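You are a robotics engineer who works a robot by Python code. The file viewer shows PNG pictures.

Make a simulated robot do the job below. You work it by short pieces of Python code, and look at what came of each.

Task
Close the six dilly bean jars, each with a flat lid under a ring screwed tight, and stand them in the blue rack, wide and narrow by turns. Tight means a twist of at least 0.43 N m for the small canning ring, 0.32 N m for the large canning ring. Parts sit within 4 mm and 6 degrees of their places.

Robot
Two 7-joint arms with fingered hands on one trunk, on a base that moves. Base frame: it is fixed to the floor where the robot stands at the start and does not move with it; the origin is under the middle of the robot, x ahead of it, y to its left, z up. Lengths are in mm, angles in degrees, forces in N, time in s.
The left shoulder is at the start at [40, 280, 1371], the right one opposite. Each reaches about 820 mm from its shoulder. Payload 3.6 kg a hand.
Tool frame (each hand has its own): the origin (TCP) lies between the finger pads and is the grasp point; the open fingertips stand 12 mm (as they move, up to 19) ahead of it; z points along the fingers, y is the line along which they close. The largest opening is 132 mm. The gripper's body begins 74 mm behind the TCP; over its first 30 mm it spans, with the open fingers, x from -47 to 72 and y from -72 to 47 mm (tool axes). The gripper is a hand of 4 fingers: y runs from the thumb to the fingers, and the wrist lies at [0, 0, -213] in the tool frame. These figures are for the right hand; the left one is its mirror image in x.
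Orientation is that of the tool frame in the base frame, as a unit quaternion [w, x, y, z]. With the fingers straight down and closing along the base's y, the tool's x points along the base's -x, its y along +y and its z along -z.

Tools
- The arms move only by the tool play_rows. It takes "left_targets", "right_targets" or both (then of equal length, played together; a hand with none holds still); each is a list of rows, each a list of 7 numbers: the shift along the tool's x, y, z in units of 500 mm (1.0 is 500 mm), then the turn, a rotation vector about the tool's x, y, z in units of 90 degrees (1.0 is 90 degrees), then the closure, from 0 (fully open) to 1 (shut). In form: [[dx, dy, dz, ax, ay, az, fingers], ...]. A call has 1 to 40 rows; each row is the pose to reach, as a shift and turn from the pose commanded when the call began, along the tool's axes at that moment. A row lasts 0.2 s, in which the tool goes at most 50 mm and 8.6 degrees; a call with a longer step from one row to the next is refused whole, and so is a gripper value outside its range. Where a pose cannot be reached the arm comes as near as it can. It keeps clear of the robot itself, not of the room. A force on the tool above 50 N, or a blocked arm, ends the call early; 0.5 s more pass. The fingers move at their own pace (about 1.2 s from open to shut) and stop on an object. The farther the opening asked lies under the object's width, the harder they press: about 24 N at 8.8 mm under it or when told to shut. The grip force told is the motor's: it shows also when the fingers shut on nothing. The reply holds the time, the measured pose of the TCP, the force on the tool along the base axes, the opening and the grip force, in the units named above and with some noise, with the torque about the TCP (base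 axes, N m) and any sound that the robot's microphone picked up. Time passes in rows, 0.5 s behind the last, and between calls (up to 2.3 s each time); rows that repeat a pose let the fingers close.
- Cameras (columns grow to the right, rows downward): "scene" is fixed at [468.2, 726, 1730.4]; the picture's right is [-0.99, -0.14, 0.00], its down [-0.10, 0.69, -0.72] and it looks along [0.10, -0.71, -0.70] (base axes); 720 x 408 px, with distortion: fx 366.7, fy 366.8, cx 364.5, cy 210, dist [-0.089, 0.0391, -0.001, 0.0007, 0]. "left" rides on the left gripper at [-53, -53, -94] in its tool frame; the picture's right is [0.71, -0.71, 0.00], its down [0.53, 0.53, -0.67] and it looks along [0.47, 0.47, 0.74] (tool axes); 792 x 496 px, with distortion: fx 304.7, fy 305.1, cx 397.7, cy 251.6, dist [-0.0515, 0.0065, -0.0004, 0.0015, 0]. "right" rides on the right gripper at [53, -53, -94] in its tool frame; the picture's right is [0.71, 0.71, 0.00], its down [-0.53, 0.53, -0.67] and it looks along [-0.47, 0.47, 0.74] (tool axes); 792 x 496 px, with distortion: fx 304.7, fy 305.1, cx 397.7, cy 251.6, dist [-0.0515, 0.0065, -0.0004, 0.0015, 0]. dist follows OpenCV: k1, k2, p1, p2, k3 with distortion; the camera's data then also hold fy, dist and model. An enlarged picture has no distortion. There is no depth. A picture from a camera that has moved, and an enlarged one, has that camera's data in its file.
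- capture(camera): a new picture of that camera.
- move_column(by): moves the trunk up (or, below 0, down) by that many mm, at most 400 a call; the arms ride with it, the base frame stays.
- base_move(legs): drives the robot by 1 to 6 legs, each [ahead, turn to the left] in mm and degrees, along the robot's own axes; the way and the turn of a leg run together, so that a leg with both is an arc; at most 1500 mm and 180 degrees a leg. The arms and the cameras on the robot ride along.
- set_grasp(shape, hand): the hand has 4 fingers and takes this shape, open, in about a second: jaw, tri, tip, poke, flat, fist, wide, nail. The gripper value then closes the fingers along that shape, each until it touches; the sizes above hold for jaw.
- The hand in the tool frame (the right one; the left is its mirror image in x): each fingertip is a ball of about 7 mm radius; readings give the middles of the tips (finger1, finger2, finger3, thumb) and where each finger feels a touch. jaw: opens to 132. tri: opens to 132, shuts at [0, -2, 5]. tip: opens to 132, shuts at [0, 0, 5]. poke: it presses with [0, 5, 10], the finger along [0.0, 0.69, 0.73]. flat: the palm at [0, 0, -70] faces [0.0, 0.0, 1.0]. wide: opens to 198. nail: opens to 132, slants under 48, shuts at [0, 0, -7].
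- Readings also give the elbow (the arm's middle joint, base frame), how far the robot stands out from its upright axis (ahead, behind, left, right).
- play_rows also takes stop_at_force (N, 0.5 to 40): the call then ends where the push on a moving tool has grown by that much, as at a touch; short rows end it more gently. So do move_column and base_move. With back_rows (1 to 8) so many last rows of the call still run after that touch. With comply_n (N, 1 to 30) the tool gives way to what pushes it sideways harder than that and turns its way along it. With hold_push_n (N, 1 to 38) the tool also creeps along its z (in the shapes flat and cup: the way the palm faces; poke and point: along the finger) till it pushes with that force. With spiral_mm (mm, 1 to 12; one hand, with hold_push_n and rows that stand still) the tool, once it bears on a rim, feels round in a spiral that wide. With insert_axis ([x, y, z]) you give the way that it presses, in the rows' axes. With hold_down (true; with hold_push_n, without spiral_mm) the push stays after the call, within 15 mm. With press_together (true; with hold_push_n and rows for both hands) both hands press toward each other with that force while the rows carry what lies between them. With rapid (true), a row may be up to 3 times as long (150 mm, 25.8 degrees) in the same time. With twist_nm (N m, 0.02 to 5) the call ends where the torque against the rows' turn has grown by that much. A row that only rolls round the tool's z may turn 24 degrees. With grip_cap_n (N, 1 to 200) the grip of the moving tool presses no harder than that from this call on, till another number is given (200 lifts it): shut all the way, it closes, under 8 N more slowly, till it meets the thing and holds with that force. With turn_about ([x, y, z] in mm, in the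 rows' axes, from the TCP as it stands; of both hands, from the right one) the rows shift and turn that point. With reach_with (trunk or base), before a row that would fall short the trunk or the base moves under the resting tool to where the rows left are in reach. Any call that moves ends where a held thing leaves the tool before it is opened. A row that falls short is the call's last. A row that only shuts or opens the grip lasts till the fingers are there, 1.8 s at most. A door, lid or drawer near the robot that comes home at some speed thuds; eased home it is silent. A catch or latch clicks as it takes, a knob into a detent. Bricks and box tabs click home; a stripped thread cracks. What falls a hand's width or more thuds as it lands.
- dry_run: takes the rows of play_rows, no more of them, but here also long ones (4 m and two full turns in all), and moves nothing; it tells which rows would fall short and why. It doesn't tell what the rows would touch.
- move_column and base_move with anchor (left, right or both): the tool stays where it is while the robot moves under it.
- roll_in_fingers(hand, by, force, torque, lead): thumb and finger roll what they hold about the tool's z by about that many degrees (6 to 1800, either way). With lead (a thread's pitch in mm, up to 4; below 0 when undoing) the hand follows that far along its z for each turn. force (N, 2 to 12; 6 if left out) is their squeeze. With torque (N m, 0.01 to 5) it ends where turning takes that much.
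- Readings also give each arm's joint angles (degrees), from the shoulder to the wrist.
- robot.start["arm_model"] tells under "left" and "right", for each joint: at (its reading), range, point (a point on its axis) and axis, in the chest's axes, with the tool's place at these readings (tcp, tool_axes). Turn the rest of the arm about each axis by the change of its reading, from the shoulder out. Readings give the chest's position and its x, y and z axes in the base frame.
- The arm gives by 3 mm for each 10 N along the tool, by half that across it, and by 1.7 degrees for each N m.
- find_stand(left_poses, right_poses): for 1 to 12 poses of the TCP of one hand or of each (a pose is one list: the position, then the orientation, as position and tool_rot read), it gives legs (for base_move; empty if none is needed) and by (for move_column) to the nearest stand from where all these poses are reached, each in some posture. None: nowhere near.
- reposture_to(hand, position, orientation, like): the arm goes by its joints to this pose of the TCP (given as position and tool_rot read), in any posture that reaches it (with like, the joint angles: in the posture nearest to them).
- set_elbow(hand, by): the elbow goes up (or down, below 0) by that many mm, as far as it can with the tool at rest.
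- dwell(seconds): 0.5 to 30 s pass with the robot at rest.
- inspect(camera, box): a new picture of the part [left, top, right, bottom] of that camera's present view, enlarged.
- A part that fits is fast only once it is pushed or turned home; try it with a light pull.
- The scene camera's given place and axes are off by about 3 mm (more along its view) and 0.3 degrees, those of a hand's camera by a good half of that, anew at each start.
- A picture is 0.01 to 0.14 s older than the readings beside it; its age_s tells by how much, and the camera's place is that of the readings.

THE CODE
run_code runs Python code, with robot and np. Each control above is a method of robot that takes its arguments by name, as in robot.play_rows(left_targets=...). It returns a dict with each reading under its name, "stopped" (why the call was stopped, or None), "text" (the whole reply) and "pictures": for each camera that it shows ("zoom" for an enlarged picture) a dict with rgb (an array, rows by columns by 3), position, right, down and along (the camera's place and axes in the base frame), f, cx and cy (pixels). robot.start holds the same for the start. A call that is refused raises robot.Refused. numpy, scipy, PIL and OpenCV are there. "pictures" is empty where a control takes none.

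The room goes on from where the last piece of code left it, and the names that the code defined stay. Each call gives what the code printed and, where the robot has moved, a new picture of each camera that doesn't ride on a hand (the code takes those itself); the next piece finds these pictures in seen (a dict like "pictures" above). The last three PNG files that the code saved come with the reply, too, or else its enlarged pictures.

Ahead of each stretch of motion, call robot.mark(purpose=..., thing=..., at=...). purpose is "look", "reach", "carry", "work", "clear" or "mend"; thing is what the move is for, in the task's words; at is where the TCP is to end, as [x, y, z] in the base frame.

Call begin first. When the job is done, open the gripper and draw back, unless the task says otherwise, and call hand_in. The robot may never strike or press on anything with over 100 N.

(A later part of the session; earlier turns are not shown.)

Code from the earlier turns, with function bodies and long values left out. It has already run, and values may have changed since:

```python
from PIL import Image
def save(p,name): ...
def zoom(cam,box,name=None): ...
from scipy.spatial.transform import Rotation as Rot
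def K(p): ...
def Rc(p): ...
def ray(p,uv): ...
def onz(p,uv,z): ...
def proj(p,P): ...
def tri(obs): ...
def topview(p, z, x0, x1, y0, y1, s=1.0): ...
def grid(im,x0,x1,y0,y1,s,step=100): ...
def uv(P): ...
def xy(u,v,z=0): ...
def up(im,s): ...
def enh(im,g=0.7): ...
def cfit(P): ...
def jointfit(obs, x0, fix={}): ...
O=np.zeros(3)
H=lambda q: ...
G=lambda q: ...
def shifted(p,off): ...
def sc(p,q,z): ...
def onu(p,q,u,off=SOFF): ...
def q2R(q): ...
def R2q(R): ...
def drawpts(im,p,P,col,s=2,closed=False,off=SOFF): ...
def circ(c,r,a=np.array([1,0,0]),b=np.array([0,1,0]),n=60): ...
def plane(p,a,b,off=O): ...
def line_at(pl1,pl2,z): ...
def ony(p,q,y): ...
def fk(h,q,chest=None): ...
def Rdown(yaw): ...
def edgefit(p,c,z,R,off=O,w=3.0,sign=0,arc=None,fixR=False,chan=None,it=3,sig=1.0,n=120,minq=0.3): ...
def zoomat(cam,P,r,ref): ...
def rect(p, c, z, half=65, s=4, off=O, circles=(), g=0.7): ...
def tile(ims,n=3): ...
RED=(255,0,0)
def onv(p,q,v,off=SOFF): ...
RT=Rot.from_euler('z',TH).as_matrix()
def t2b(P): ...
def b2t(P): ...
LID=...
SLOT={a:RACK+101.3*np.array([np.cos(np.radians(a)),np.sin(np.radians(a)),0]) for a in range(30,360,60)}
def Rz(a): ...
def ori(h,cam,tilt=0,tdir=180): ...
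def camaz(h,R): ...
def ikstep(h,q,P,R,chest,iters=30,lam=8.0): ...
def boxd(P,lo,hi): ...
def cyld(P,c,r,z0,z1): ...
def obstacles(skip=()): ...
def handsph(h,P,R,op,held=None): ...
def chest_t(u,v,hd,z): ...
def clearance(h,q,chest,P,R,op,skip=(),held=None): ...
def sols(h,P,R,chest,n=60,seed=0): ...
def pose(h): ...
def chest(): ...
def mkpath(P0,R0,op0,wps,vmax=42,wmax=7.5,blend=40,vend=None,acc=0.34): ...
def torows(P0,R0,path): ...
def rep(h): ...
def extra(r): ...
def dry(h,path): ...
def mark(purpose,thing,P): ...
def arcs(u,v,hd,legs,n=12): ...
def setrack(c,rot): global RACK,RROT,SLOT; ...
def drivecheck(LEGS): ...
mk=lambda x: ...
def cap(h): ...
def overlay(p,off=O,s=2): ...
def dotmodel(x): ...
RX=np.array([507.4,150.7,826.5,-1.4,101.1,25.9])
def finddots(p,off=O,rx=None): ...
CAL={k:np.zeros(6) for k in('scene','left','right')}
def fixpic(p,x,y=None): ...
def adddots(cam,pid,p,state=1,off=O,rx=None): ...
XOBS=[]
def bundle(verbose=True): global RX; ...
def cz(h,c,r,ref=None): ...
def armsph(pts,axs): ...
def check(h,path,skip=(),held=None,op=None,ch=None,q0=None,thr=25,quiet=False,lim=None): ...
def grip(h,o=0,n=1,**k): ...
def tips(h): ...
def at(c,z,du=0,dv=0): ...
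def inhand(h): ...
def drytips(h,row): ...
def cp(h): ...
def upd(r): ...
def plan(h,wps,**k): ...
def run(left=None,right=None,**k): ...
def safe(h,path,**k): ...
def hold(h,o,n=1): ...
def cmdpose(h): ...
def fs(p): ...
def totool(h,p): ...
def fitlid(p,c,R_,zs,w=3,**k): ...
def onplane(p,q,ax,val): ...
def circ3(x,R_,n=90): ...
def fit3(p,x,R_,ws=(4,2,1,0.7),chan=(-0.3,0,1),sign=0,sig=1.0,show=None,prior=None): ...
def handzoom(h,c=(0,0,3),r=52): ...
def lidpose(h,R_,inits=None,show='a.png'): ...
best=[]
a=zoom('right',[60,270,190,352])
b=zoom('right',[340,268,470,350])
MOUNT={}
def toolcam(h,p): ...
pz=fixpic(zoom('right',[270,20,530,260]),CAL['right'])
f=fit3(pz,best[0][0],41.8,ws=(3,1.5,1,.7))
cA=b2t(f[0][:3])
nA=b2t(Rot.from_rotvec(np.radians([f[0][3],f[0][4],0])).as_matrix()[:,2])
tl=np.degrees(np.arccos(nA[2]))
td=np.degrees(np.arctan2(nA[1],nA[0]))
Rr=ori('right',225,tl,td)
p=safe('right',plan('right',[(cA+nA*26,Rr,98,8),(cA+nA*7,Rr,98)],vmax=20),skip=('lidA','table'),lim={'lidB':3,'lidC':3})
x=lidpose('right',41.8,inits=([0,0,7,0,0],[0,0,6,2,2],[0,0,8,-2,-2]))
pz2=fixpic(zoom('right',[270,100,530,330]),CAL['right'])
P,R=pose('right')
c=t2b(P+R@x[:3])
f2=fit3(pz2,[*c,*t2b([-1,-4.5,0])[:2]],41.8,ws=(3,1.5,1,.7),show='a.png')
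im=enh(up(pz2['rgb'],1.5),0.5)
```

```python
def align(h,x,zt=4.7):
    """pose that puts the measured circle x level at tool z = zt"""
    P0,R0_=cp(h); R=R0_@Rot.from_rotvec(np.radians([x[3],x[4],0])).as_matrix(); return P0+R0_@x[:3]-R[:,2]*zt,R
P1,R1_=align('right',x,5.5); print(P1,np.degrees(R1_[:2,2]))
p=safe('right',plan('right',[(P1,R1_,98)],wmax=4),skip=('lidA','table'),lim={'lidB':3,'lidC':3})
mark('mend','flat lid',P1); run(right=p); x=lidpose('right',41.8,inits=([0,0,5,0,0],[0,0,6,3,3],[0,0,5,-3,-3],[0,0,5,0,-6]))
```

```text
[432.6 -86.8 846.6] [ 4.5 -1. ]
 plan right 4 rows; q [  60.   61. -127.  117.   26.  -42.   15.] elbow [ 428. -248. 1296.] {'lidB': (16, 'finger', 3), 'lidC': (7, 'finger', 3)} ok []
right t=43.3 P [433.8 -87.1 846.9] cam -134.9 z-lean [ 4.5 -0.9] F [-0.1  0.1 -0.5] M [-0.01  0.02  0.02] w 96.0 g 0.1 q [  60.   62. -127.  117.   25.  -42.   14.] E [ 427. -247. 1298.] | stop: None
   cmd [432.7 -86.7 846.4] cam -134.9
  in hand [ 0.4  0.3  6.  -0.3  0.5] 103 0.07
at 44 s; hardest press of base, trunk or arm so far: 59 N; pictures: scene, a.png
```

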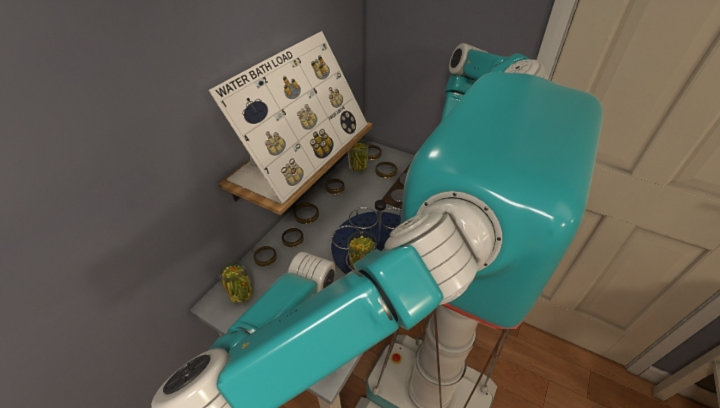

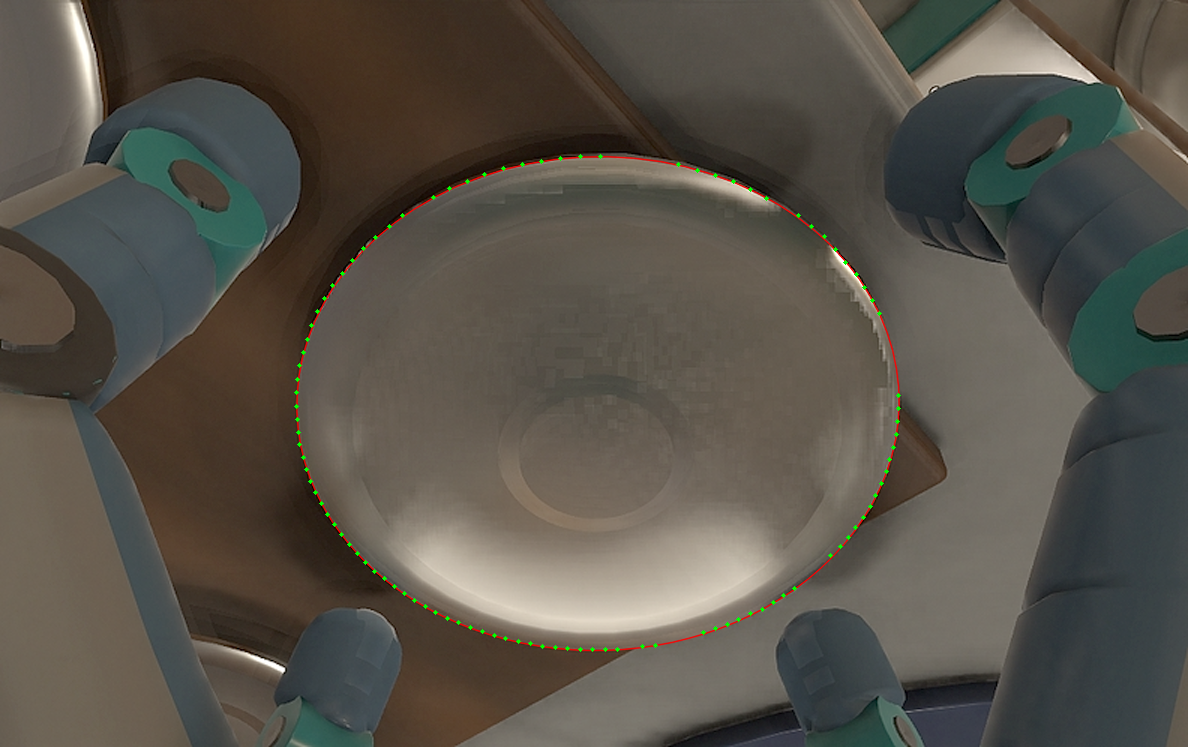

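```python
P1,R1_=align('right',x,4.7)
mark('reach','flat lid',P1); r=run(right=[(P1,R1_,98),(P1,R1_,90),(P1,R1_,0)],grip_cap_n=2.5); tips('right'); x=lidpose('right',41.8)
```

```text
right t=45.4 P [432.5 -87.5 845.9] cam -134.8 z-lean [ 3.9 -0.7] F [ 0.5 -0.4  0.6] M [ 0.03 -0.01 -0.02] w 76.9 g 0.0 q [  61.   62. -127.  117.   26.  -41.   14.] E [ 429. -246. 1298.] | stop: None
   cmd [432.3 -86.5 845.2] cam -134.9
  extra: {'left_mean force': [0.12, 0.08, -0.03], 'right_mean force': [0.03, -0.09, 0.19], 'right_touch': [None, None, [-37.9, 0.0, 9.1], None]}
  tips [[38.7, 0.1, 5.6], [-0.1, 45.6, 5.5], [-41.5, -0.1, 4.9], [-0.5, -49.6, 5.4]] centre [-1.3 -2.1] R-7 37.0 world [433.8 -89.6 846. ]
  in hand [  2.   -2.7   4.6  -0.5 -14.1] 93 0.07
at 45 s; hardest press of base, trunk or arm so far: 59 N; pictures: scene, a.png
```

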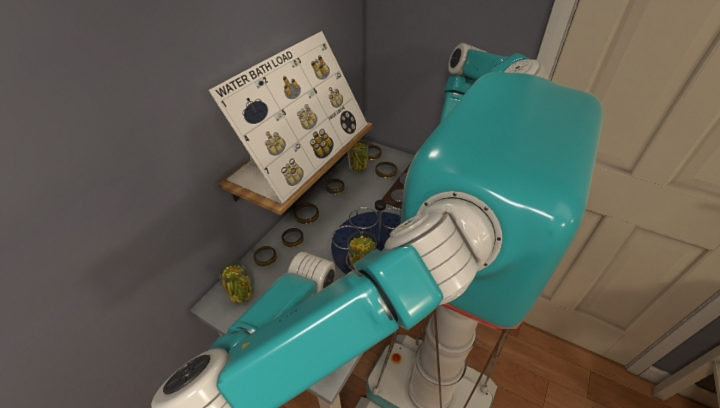

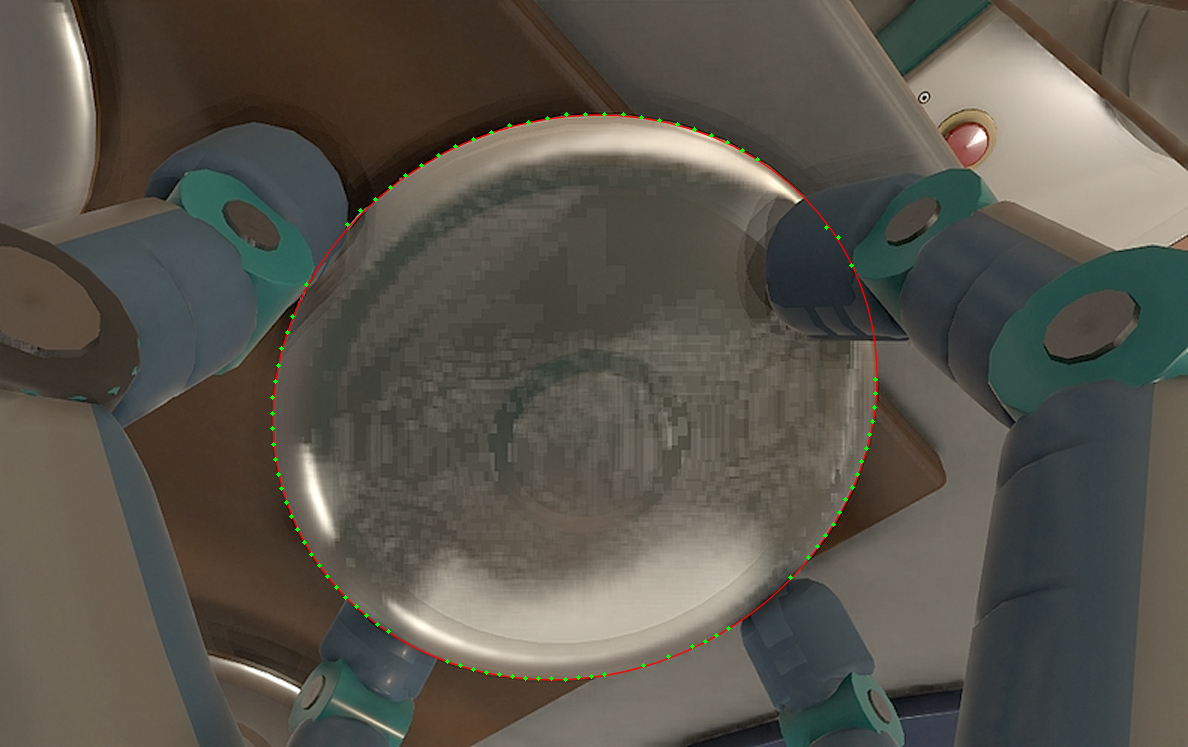

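```python
P0,R0_=cp('right'); mark('mend','flat lid',P0+[17,0,9])
r=run(right=[(P0+d,R0_,0) for d in ([0,0,2],[1,0,6],[5,0,9],[12,0,9],[17,0,9])]); tips('right'); x=lidpose('right',41.8,inits=(x,[0,0,5,0,-20],[0,0,12,0,-14],[14,0,12,0,-14]))
cr=cap('right'); Image.fromarray(overlay(fixpic(cr,CAL['right']))).save('b.png')
```

```text
right t=46.9 P [450.  -85.9 854.6] cam -134.8 z-lean [ 3.9 -0.7] F [-0.5  0.  -0.5] M [0.02 0.02 0.  ] w 69.4 g 0.0 q [  61.   63. -124.  116.   32.  -41.    8.] E [ 428. -251. 1305.] | stop: None
   cmd [449.2 -86.6 854.2] cam -134.9
  tips [[16.4, 0.1, 5.9], [-0.1, 45.6, 5.5], [-42.2, -0.3, 4.6], [-0.5, -49.6, 5.4]] centre [-7.6 -2.3] R-7 33.1 world [457.7 -88.1 855.1]
  in hand [  6.3  -2.8   6.1   2.8 -17.1] 50 0.13
at 49 s; hardest press of base, trunk or arm so far: 59 N; pictures: scene, a.png, b.png
```

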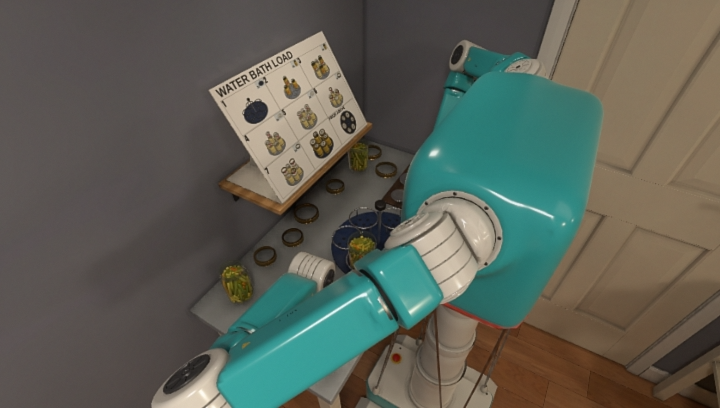

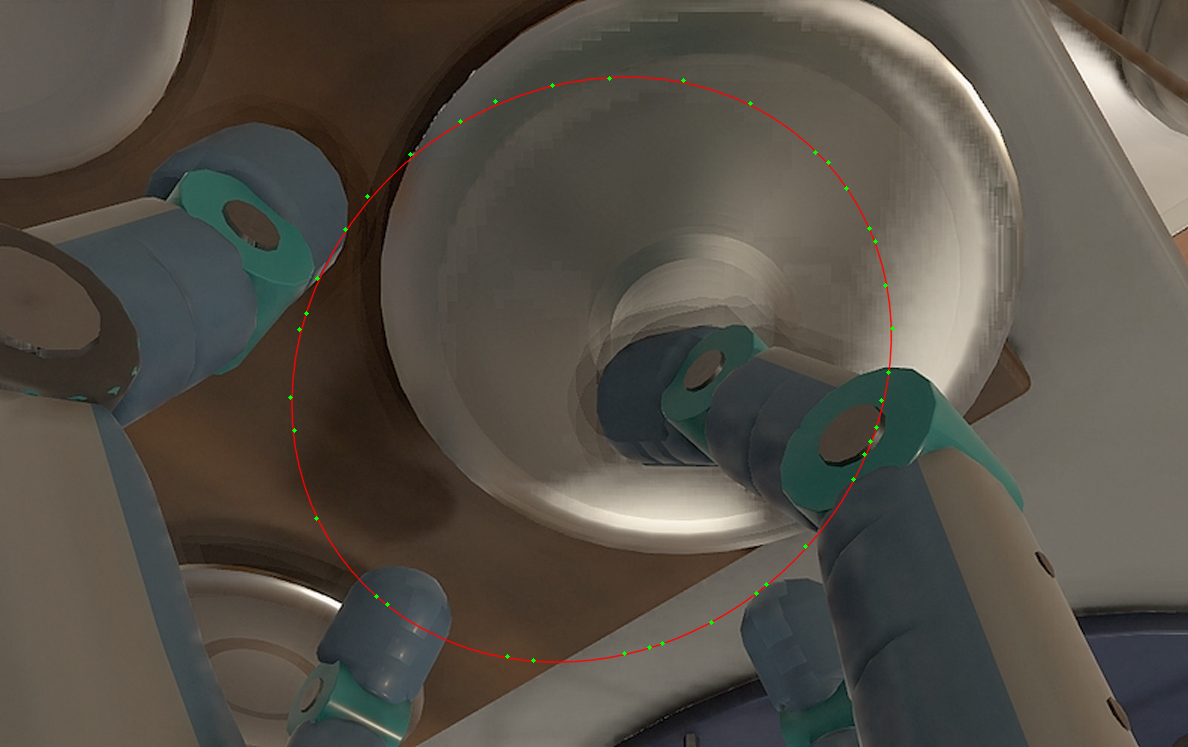

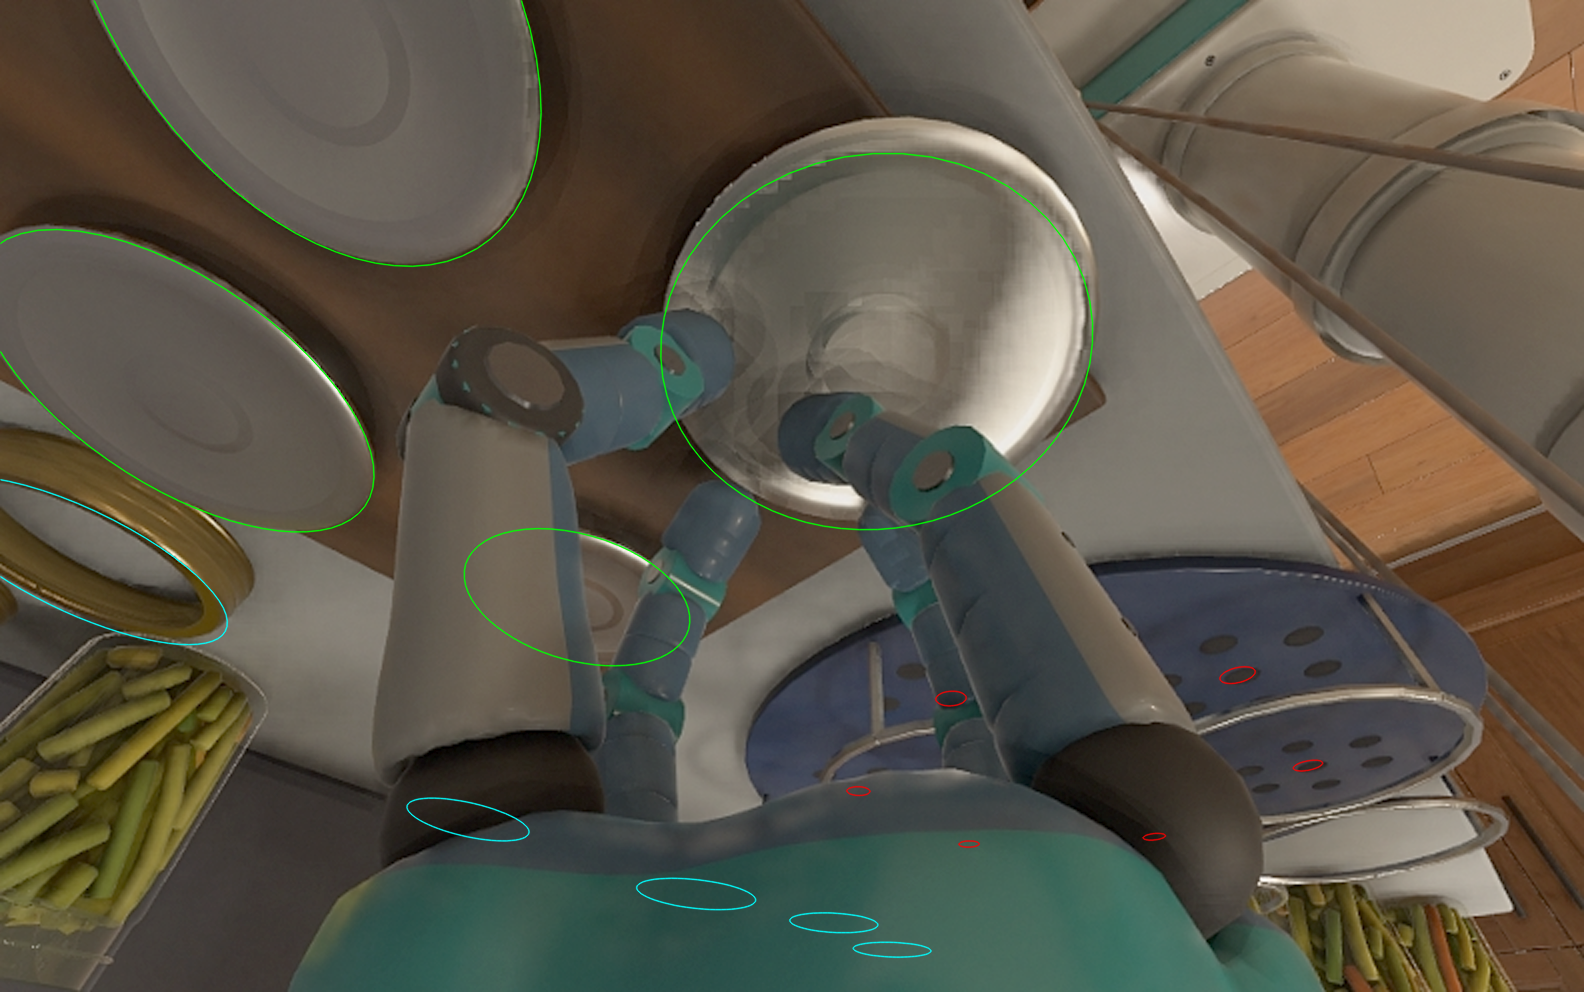

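```python
P0,R0_=cp('right'); mark('mend','flat lid',P0+[-14,0,6])
r=run(right=[(P0+[-2,0,4],R0_,100),(P0+[-8,0,6],R0_,100),(P0+[-14,0,6],R0_,100)]+[(P0+[-14,0,6],R0_,100.01)]); tips('right')
pz=fixpic(zoom('right',[280,30,560,290]),CAL['right']); best=[]
for du in (-20,-24):
  for tl in (-10,-16,-20):
    c=t2b([451+du,-88,838]); ax=t2b([0,tl,0])
    try: best.append(fit3(pz,[*c,ax[0],ax[1]],41.8,ws=(8,5,3,1.5,1,.7)))
    except Exception as e: pass
best.sort(key=lambda f:-f[1])
for f in best[:3]: print(b2t(f[0][:3]),b2t([f[0][3],f[0][4],0]),f[1:])
fit3(pz,best[0][0],41.8,ws=(1,),show='a.png')
cr=fixpic(cap('right'),CAL['right']); Image.fromarray(rect(cr,t2b([430,-88,827.5]),827.5,80,5)).save('b.png')
```

```text
right t=50.1 P [435.2 -86.8 862.1] cam -134.8 z-lean [ 3.9 -0.8] F [ 0.8  0.7 -0.1] M [-0.02 -0.01  0.02] w 96.5 g 0.1 q [  60.   64. -124.  119.   29.  -43.   10.] E [ 420. -258. 1308.] | stop: None
   cmd [435.4 -86.6 860. ] cam -135.0
  tips [[55.8, 0.7, 4.9], [0.0, 56.0, 5.2], [-55.3, 0.7, 5.4], [-0.2, -56.8, 4.9]] centre [ 0.2 -0.4] R-7 49.0 world [435.  -87.2 862.1]
[429.8 -88.7 839. ] [  1.1 -17.9   0. ] (102, 0.11904969460702175)
[429.7 -88.7 839.1] [  1.1 -17.9   0. ] (101, 0.11643712537030859)
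[429.7 -88.7 839. ] [  1. -18.   0.] (98, 0.11205260649661102)
at 50 s; hardest press of base, trunk or arm so far: 59 N; pictures: scene, a.png, b.png
```

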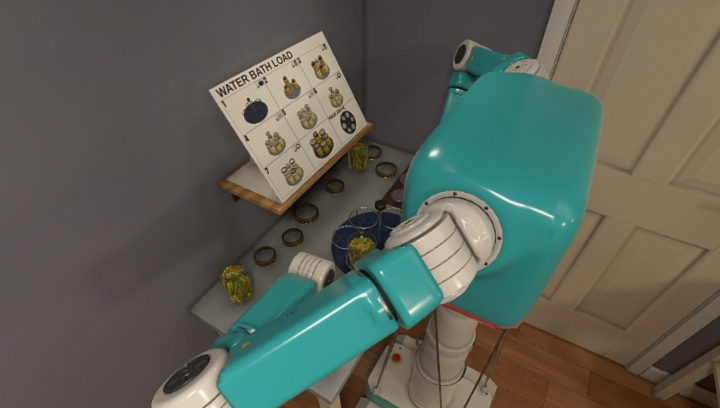

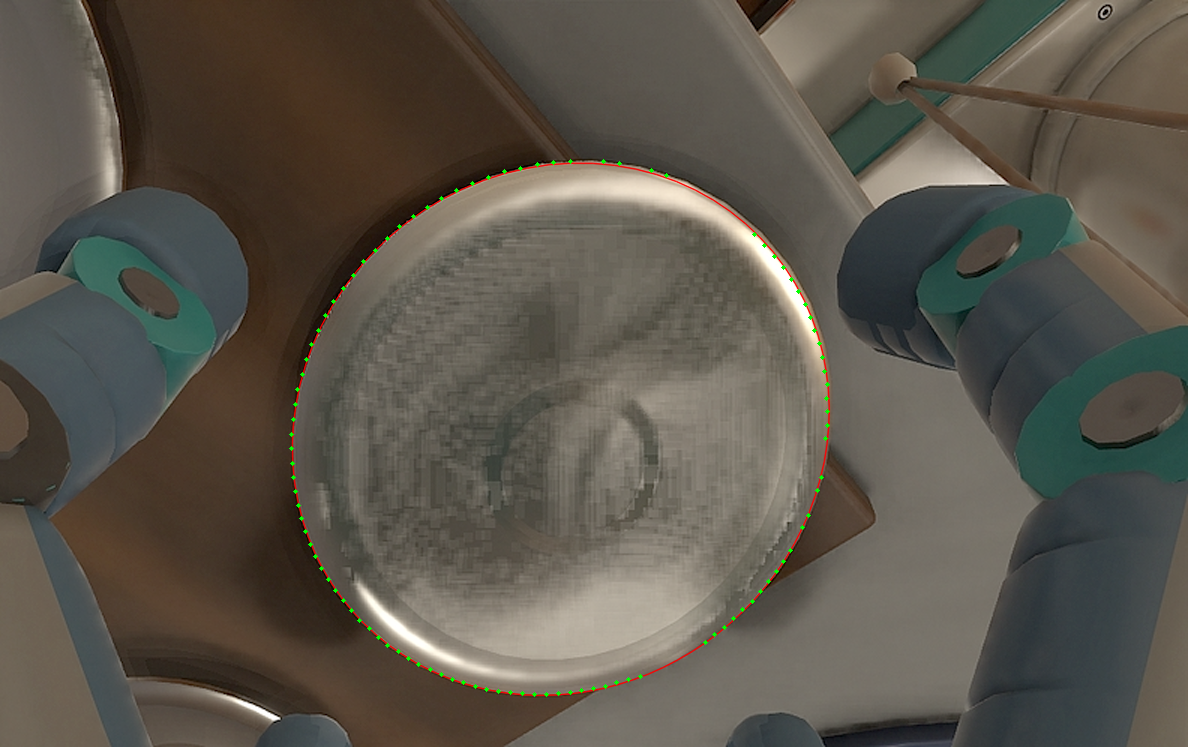

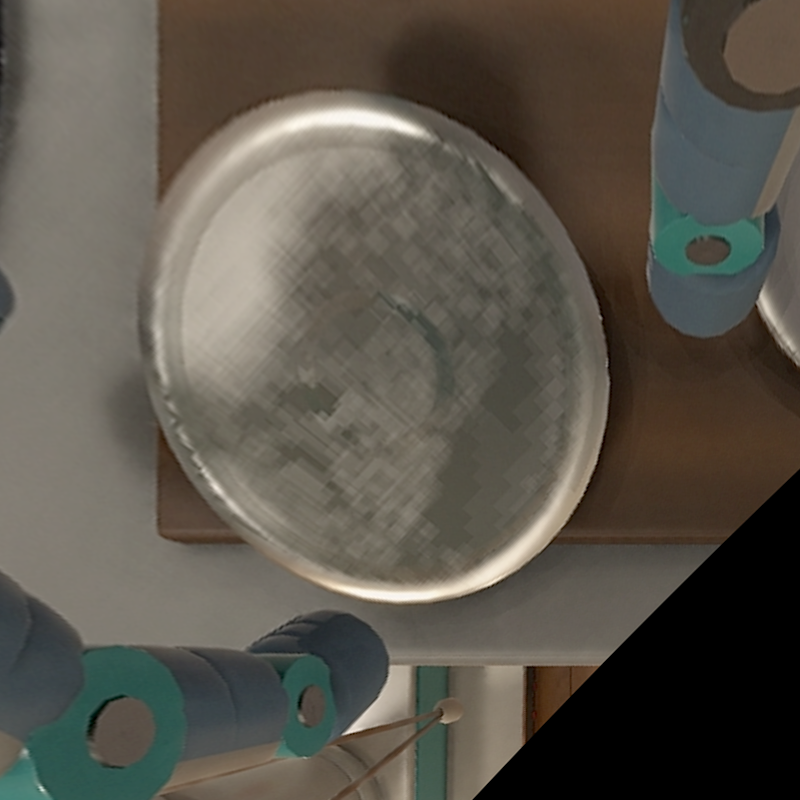

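```python
def ballpose(u,z,tilt,op=94,v=-88.7):
    R=ori('right',225,tilt,180); return (np.array([u,v,z])-R@np.array([op/2+6.3,0,5]),R,op)
w=[ballpose(378,842,12),ballpose(379.5,829.7,12)]
p=safe('right',plan('right',[w[0]+(6,),w[1]],vmax=10,wmax=4),skip=('lidA','table'),lim={'lidB':3,'lidC':1})
mark('mend','flat lid',p[-1][0]); r=run(right=p,stop_at_force=3)
assert not r['stopped']
Image.fromarray(enh(up(cap('right')['rgb'],1.5))).save('a.png')
w=[ballpose(391.5,830,12)+(2,),ballpose(394,836.5,7)+(2,),ballpose(398,839.5,3)+(2,),ballpose(402,839.5,0)]
p=safe('right',plan('right',w,vmax=3.5,wmax=2),skip=('lidA','table'),lim={'lidB':3,'lidC':1})
mark('mend','flat lid',p[-1][0]); r=run(right=p,stop_at_force=4); tips('right')
x=lidpose('right',41.8,inits=([4,0,5,0,0],[4,0,4,0,-5],[8,0,6,0,-12]),show='b.png')
```

```text
plan right 6 rows; q [  50.   66. -119.  119.   11.  -46.   18.] elbow [ 391. -269. 1280.] {'lidB': (21, 'finger', 0), 'lidC': (7, 'finger', 5)} ok []
right t=51.7 P [431.2 -89.9 844.7] cam -134.3 z-lean [12. -0.] F [ 0.3 -0.4 -0.4] M [0.01 0.   0.01] w 93.6 g 0.0 q [  50.   66. -119.  119.   11.  -46.   18.] E [ 390. -273. 1282.] | stop: None
   cmd [430.4 -88.6 846. ] cam -134.4
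 plan right 12 rows; q [  64.   59. -128.  111.   41.  -35.    3.] elbow [ 444. -236. 1306.] {'lidB': (-6, 'finger', 11), 'lidC': (2, 'finger', 11)} BAD [('lidB', 'finger', 1, 8), ('lidB', 'finger', -2, 9), ('lidB', 'finger', -5, 10)]
Traceback (most recent call last):
  File "code53", line 10, in <module>
    p=safe('right',plan('right',w,vmax=3.5,wmax=2),skip=('lidA','table'),lim={'lidB':3,'lidC':1})
  File "code33", line 28, in safe
    if check.bad: raise RuntimeError('clearance')
                  ^^^^^^^^^^^^^^^^^^^^^^^^^^^^^^^
RuntimeError: clearance
at 52 s; hardest press of base, trunk or arm so far: 59 N; pictures: scene, a.png
```

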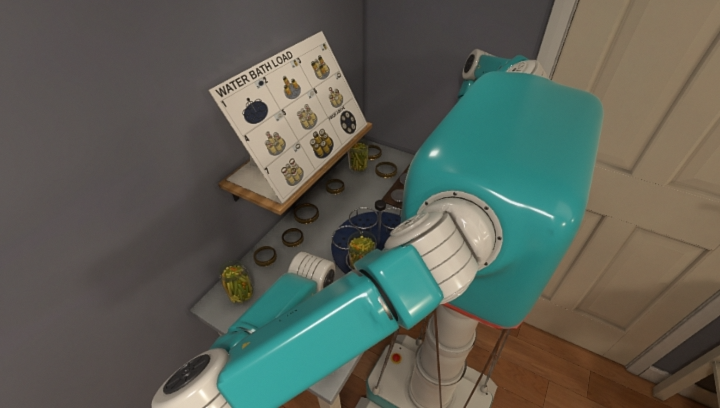

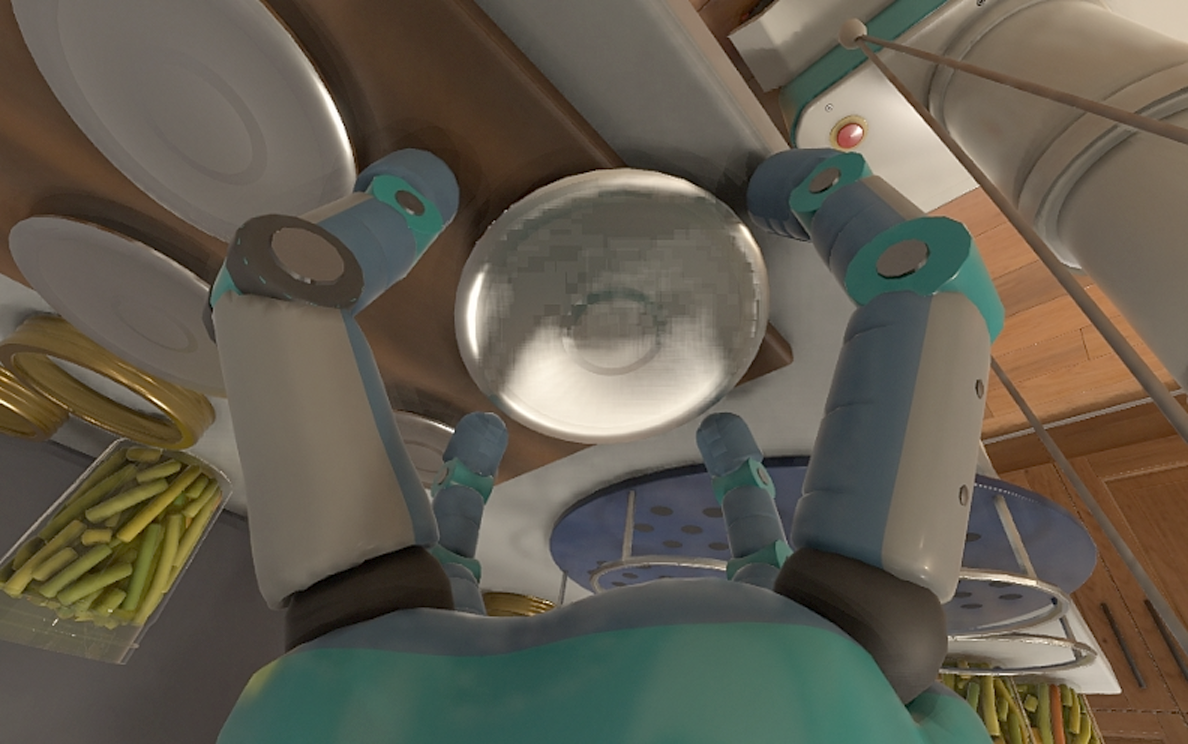

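```python
w=[ballpose(391,830,12)+(2,),ballpose(392.5,836.5,8)+(2,),ballpose(393.5,839.3,4)]
p=safe('right',plan('right',w,vmax=3.5,wmax=2),skip=('lidA','table'),lim={'lidB':3,'lidC':1})
mark('mend','flat lid',p[-1][0]); r=run(right=p,stop_at_force=4); tips('right')
x=lidpose('right',41.8,inits=([4,0,5,0,0],[4,0,4,0,4],[8,0,6,0,-12]),show='b.png'); P,R=cp('right'); print(P+R@x[:3])
```

```text
plan right 10 rows; q [  60.   62. -124.  115.   30.  -39.    9.] elbow [ 425. -251. 1300.] {'lidB': (5, 'finger', 9), 'lidC': (3, 'finger', 4)} ok []
right t=54.1 P [446.8 -88.5 846.6] cam -135.0 z-lean [ 4.2 -0. ] F [ 0.9 -0.3 -0.3] M [0.   0.02 0.  ] w 93.7 g 0.0 q [  60.   63. -125.  115.   30.  -39.   10.] E [ 424. -252. 1301.] | stop: None
   cmd [446.6 -88.8 848. ] cam -134.9
  tips [[54.8, 0.2, 5.5], [-0.6, 54.9, 5.7], [-52.7, -0.1, 6.0], [0.1, -54.1, 5.8]] centre [1.  0.4] R-7 47.1 world [445.7 -88.1 846.5]
  in hand [11.5  2.6  6.   1.6 -6.7] 107 0.07
[435.5 -86.3 841.2]
at 54 s; hardest press of base, trunk or arm so far: 59 N; pictures: scene, b.png
```

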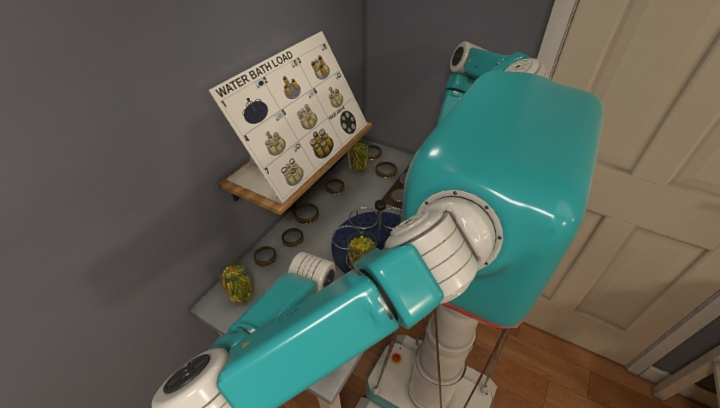

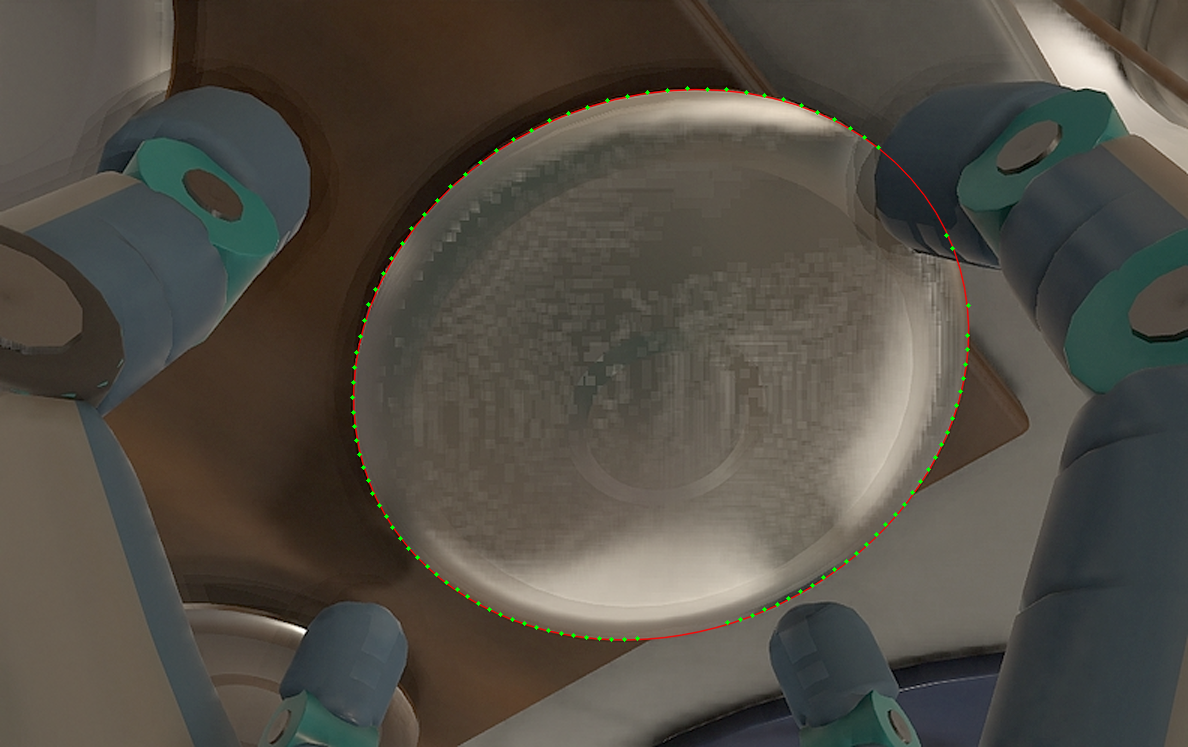

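```python
w=[(np.array([435.5,-86.5,846.5]),ori('right',222,1,180),94,2),(np.array([435.5,-86.5,844.5]),ori('right',180),94)]
p=safe('right',plan('right',w,vmax=5,wmax=7.5),skip=('lidA','table'),lim={'lidB':3,'lidC':1})
mark('mend','flat lid',p[-1][0]); r=run(right=p)
x=lidpose('right',41.8,inits=([0,0,5,0,0],[2,-2,6,3,-3]),show='a.png'); P,R=cp('right'); print(P+R@x[:3])
```

```text
plan right 10 rows; q [  51.   65. -113.  114.   40.  -43.   39.] elbow [ 399. -265. 1283.] {'lidB': (6, 'finger', 0), 'lidC': (3, 'finger', 0)} ok []
right t=56.4 P [435.7 -87.3 846.1] cam 179.8 z-lean [-0.1  0.1] F [-0.1 -0.7  0.2] M [ 0.    0.   -0.01] w 93.7 g 0.0 q [  52.   65. -113.  114.   40.  -43.   39.] E [ 400. -268. 1283.] | stop: None
   cmd [435.5 -86.6 844.1] cam -180.0
  in hand [ 1.6 -0.   3.3 -1.9 -2. ] 112 0.07
[434.3 -85.5 840.8]
at 57 s; hardest press of base, trunk or arm so far: 59 N; pictures: scene, a.png
```

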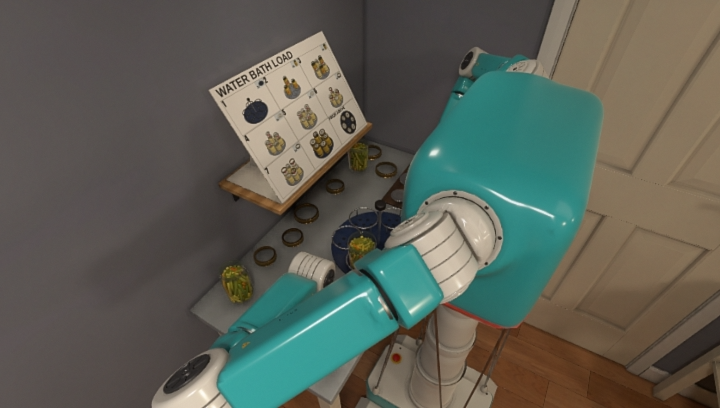

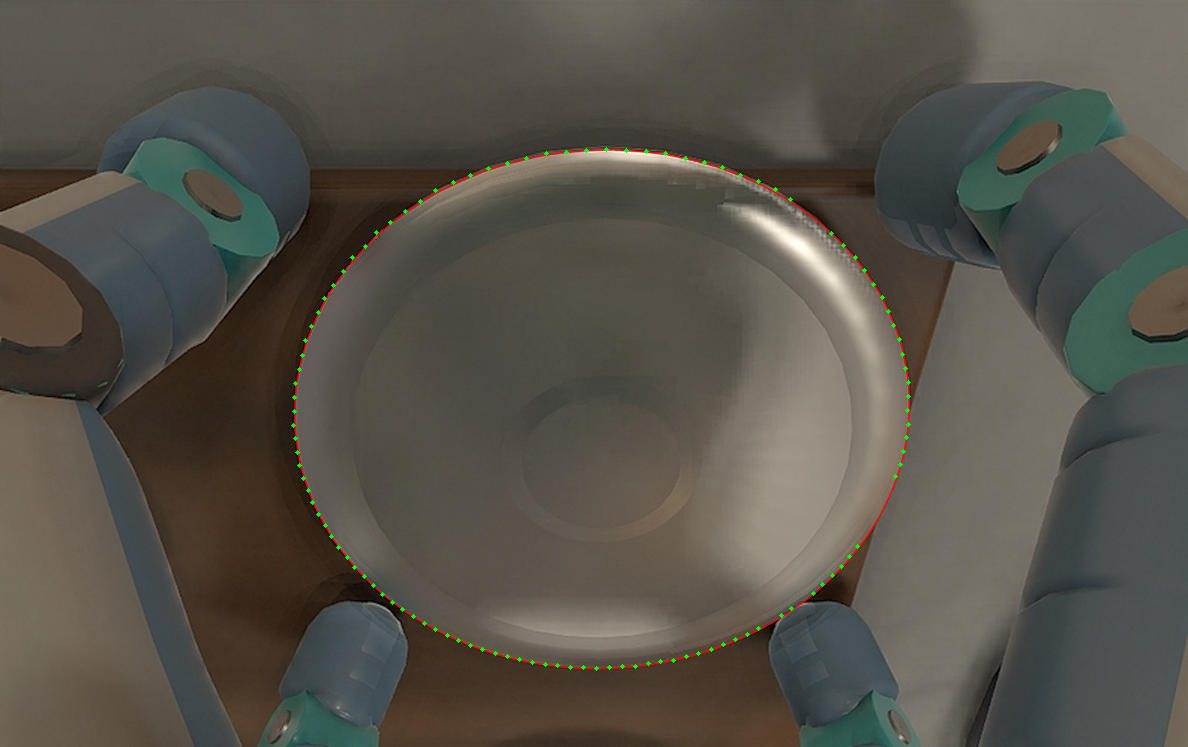

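```python
Rr=ori('right',180)
w=[(np.array([438,-86.8,845.5]),Rr,94,2),(np.array([456.5,-88.5,845.5]),Rr,94,0),(np.array([450,-88.5,845.7]),Rr,94)]
p=safe('right',plan('right',w,vmax=4.5),skip=('lidA','table'),lim={'lidB':3,'lidC':1})
mark('mend','flat lid',p[-1][0]); r=run(right=p); tips('right')
x=lidpose('right',41.8,inits=([0,0,5,0,0],[2,-2,6,3,-3]),show='a.png'); P,R=cp('right'); print(P+R@x[:3])
```

```text
plan right 9 rows; q [  53.   64. -113.  112.   44.  -42.   37.] elbow [ 406. -261. 1287.] {'lidB': (21, 'finger', 5), 'lidC': (23, 'finger', 0)} ok []
right t=61.2 P [449.8 -89.5 844.6] cam -179.9 z-lean [-0.1  0.2] F [ 0.1  0.4 -0.5] M [0.04 0.01 0.  ] w 93.7 g 0.1 q [  53.   65. -113.  112.   44.  -42.   37.] E [ 407. -265. 1290.] | stop: None
   cmd [449.9 -88.4 846. ] cam 180.0
  tips [[54.8, 0.2, 5.5], [-0.6, 54.9, 5.7], [-52.7, -0.1, 6.0], [0.1, -54.1, 5.8]] centre [1.  0.4] R-7 47.1 world [449.3 -88.5 844.6]
  in hand [ 3.3 -4.6  4.6 -0.1 -0.3] 116 0.07
[444.3 -89.3 841.4]
at 61 s; hardest press of base, trunk or arm so far: 59 N; pictures: scene, a.png
```

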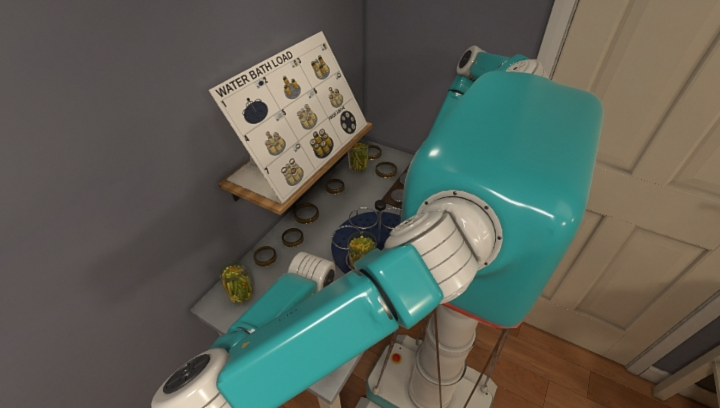

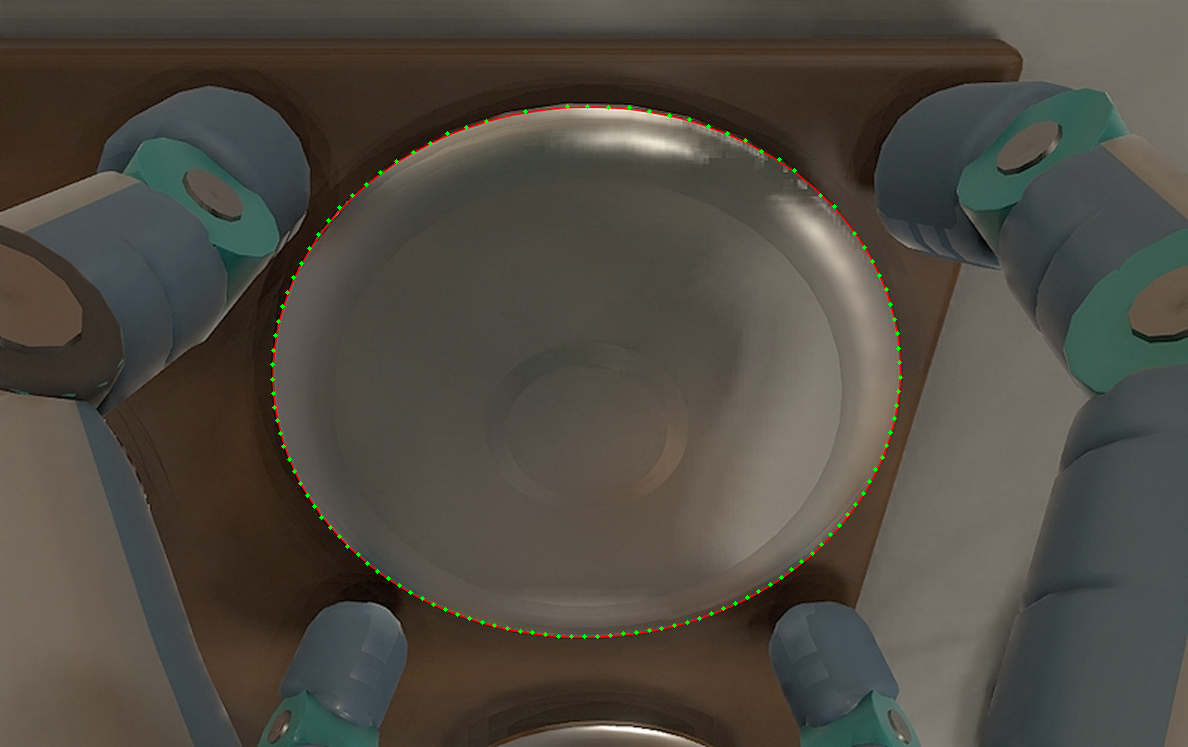

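```python
P1,_=align('right',x,5.1)
mark('reach','flat lid',P1); r=run(right=[(P1,Rr,94),(P1,Rr,90),(P1,Rr,0)],grip_cap_n=2); tips('right'); x=lidpose('right',41.8)
```

```text
right t=63.1 P [445.2 -89.9 845.7] cam 180.0 z-lean [0.  0.2] F [ 0.2 -0.1  0.9] M [ 0.01  0.   -0.01] w 79.2 g 1.8 q [  53.   65. -113.  113.   43.  -42.   37.] E [ 401. -266. 1288.] | stop: None
   cmd [444.4 -89.3 846.6] cam 180.0
  extra: {'left_mean force': [-0.03, 0.14, 0.0], 'right_mean force': [-0.04, 0.26, 0.24], 'right_touch': [[41.1, 1.3, 6.6], [-0.7, 41.2, 6.4], [-41.6, -1.5, 7.6], [1.0, -42.2, 6.9]]}
  tips [[45.3, -0.3, 5.2], [0.2, 45.5, 4.5], [-47.0, -0.1, 5.3], [-0.1, -46.6, 5.3]] centre [-0.9 -0.5] R-7 39.1 world [445.4 -90.9 845.7]
  in hand [-0.3 -1.6  5.8 -0.  -0.3] 99 0.07
at 63 s; hardest press of base, trunk or arm so far: 59 N; pictures: scene, a.png
```

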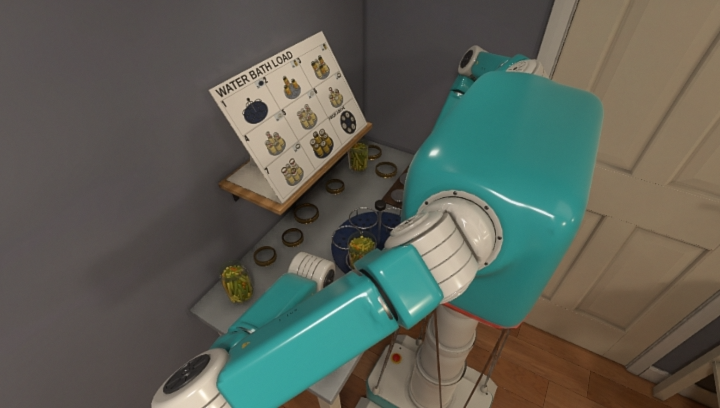

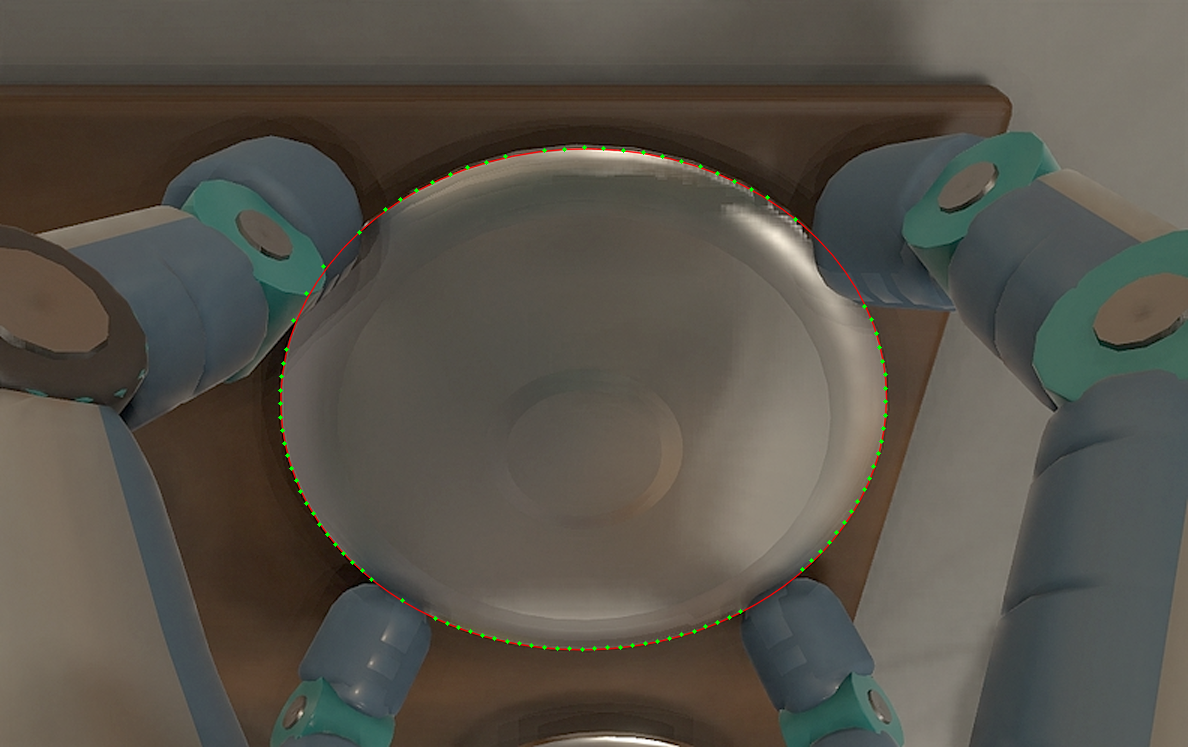

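```python
P0,R0_=cp('right'); mark('carry','flat lid',at(SLOT[90],953))
r=run(right=[(P0+[1,0,2],Rr,0),(P0+[3,0,5],Rr,0),(P0+[5,0,8],Rr,0)]); tips('right'); x=lidpose('right',41.8,inits=([0,-1,6,0,0],[3,-4,13,0,0]))
```

```text
right t=64.3 P [447.5 -89.4 853.6] cam 180.0 z-lean [0.  0.2] F [ 0.1  0.6 -0.3] M [0.06 0.02 0.01] w 59.8 g 0.1 q [  54.   66. -112.  114.   44.  -43.   37.] E [ 403. -267. 1291.] | stop: stopped in row 3 (right hand): the held thing left the tool; the commanded pose is now the measured one
   cmd [448.6 -89.4 853.1] cam -180.0
  extra: {'stopped in row 3 (right hand)': 'the held thing left the tool; the commanded pose is now the measured one'}
  tips [[34.7, 0.2, 5.6], [0.0, 35.7, 5.7], [-37.0, 0.1, 4.3], [-0.6, -38.1, 6.2]] centre [-1.1 -1.2] R-7 29.4 world [447.4 -91.  853.6]
  in hand [ 0.6 -3.7 12.5  0.  -0.3] 80 0.07
at 65 s; hardest press of base, trunk or arm so far: 59 N; pictures: scene, a.png
```

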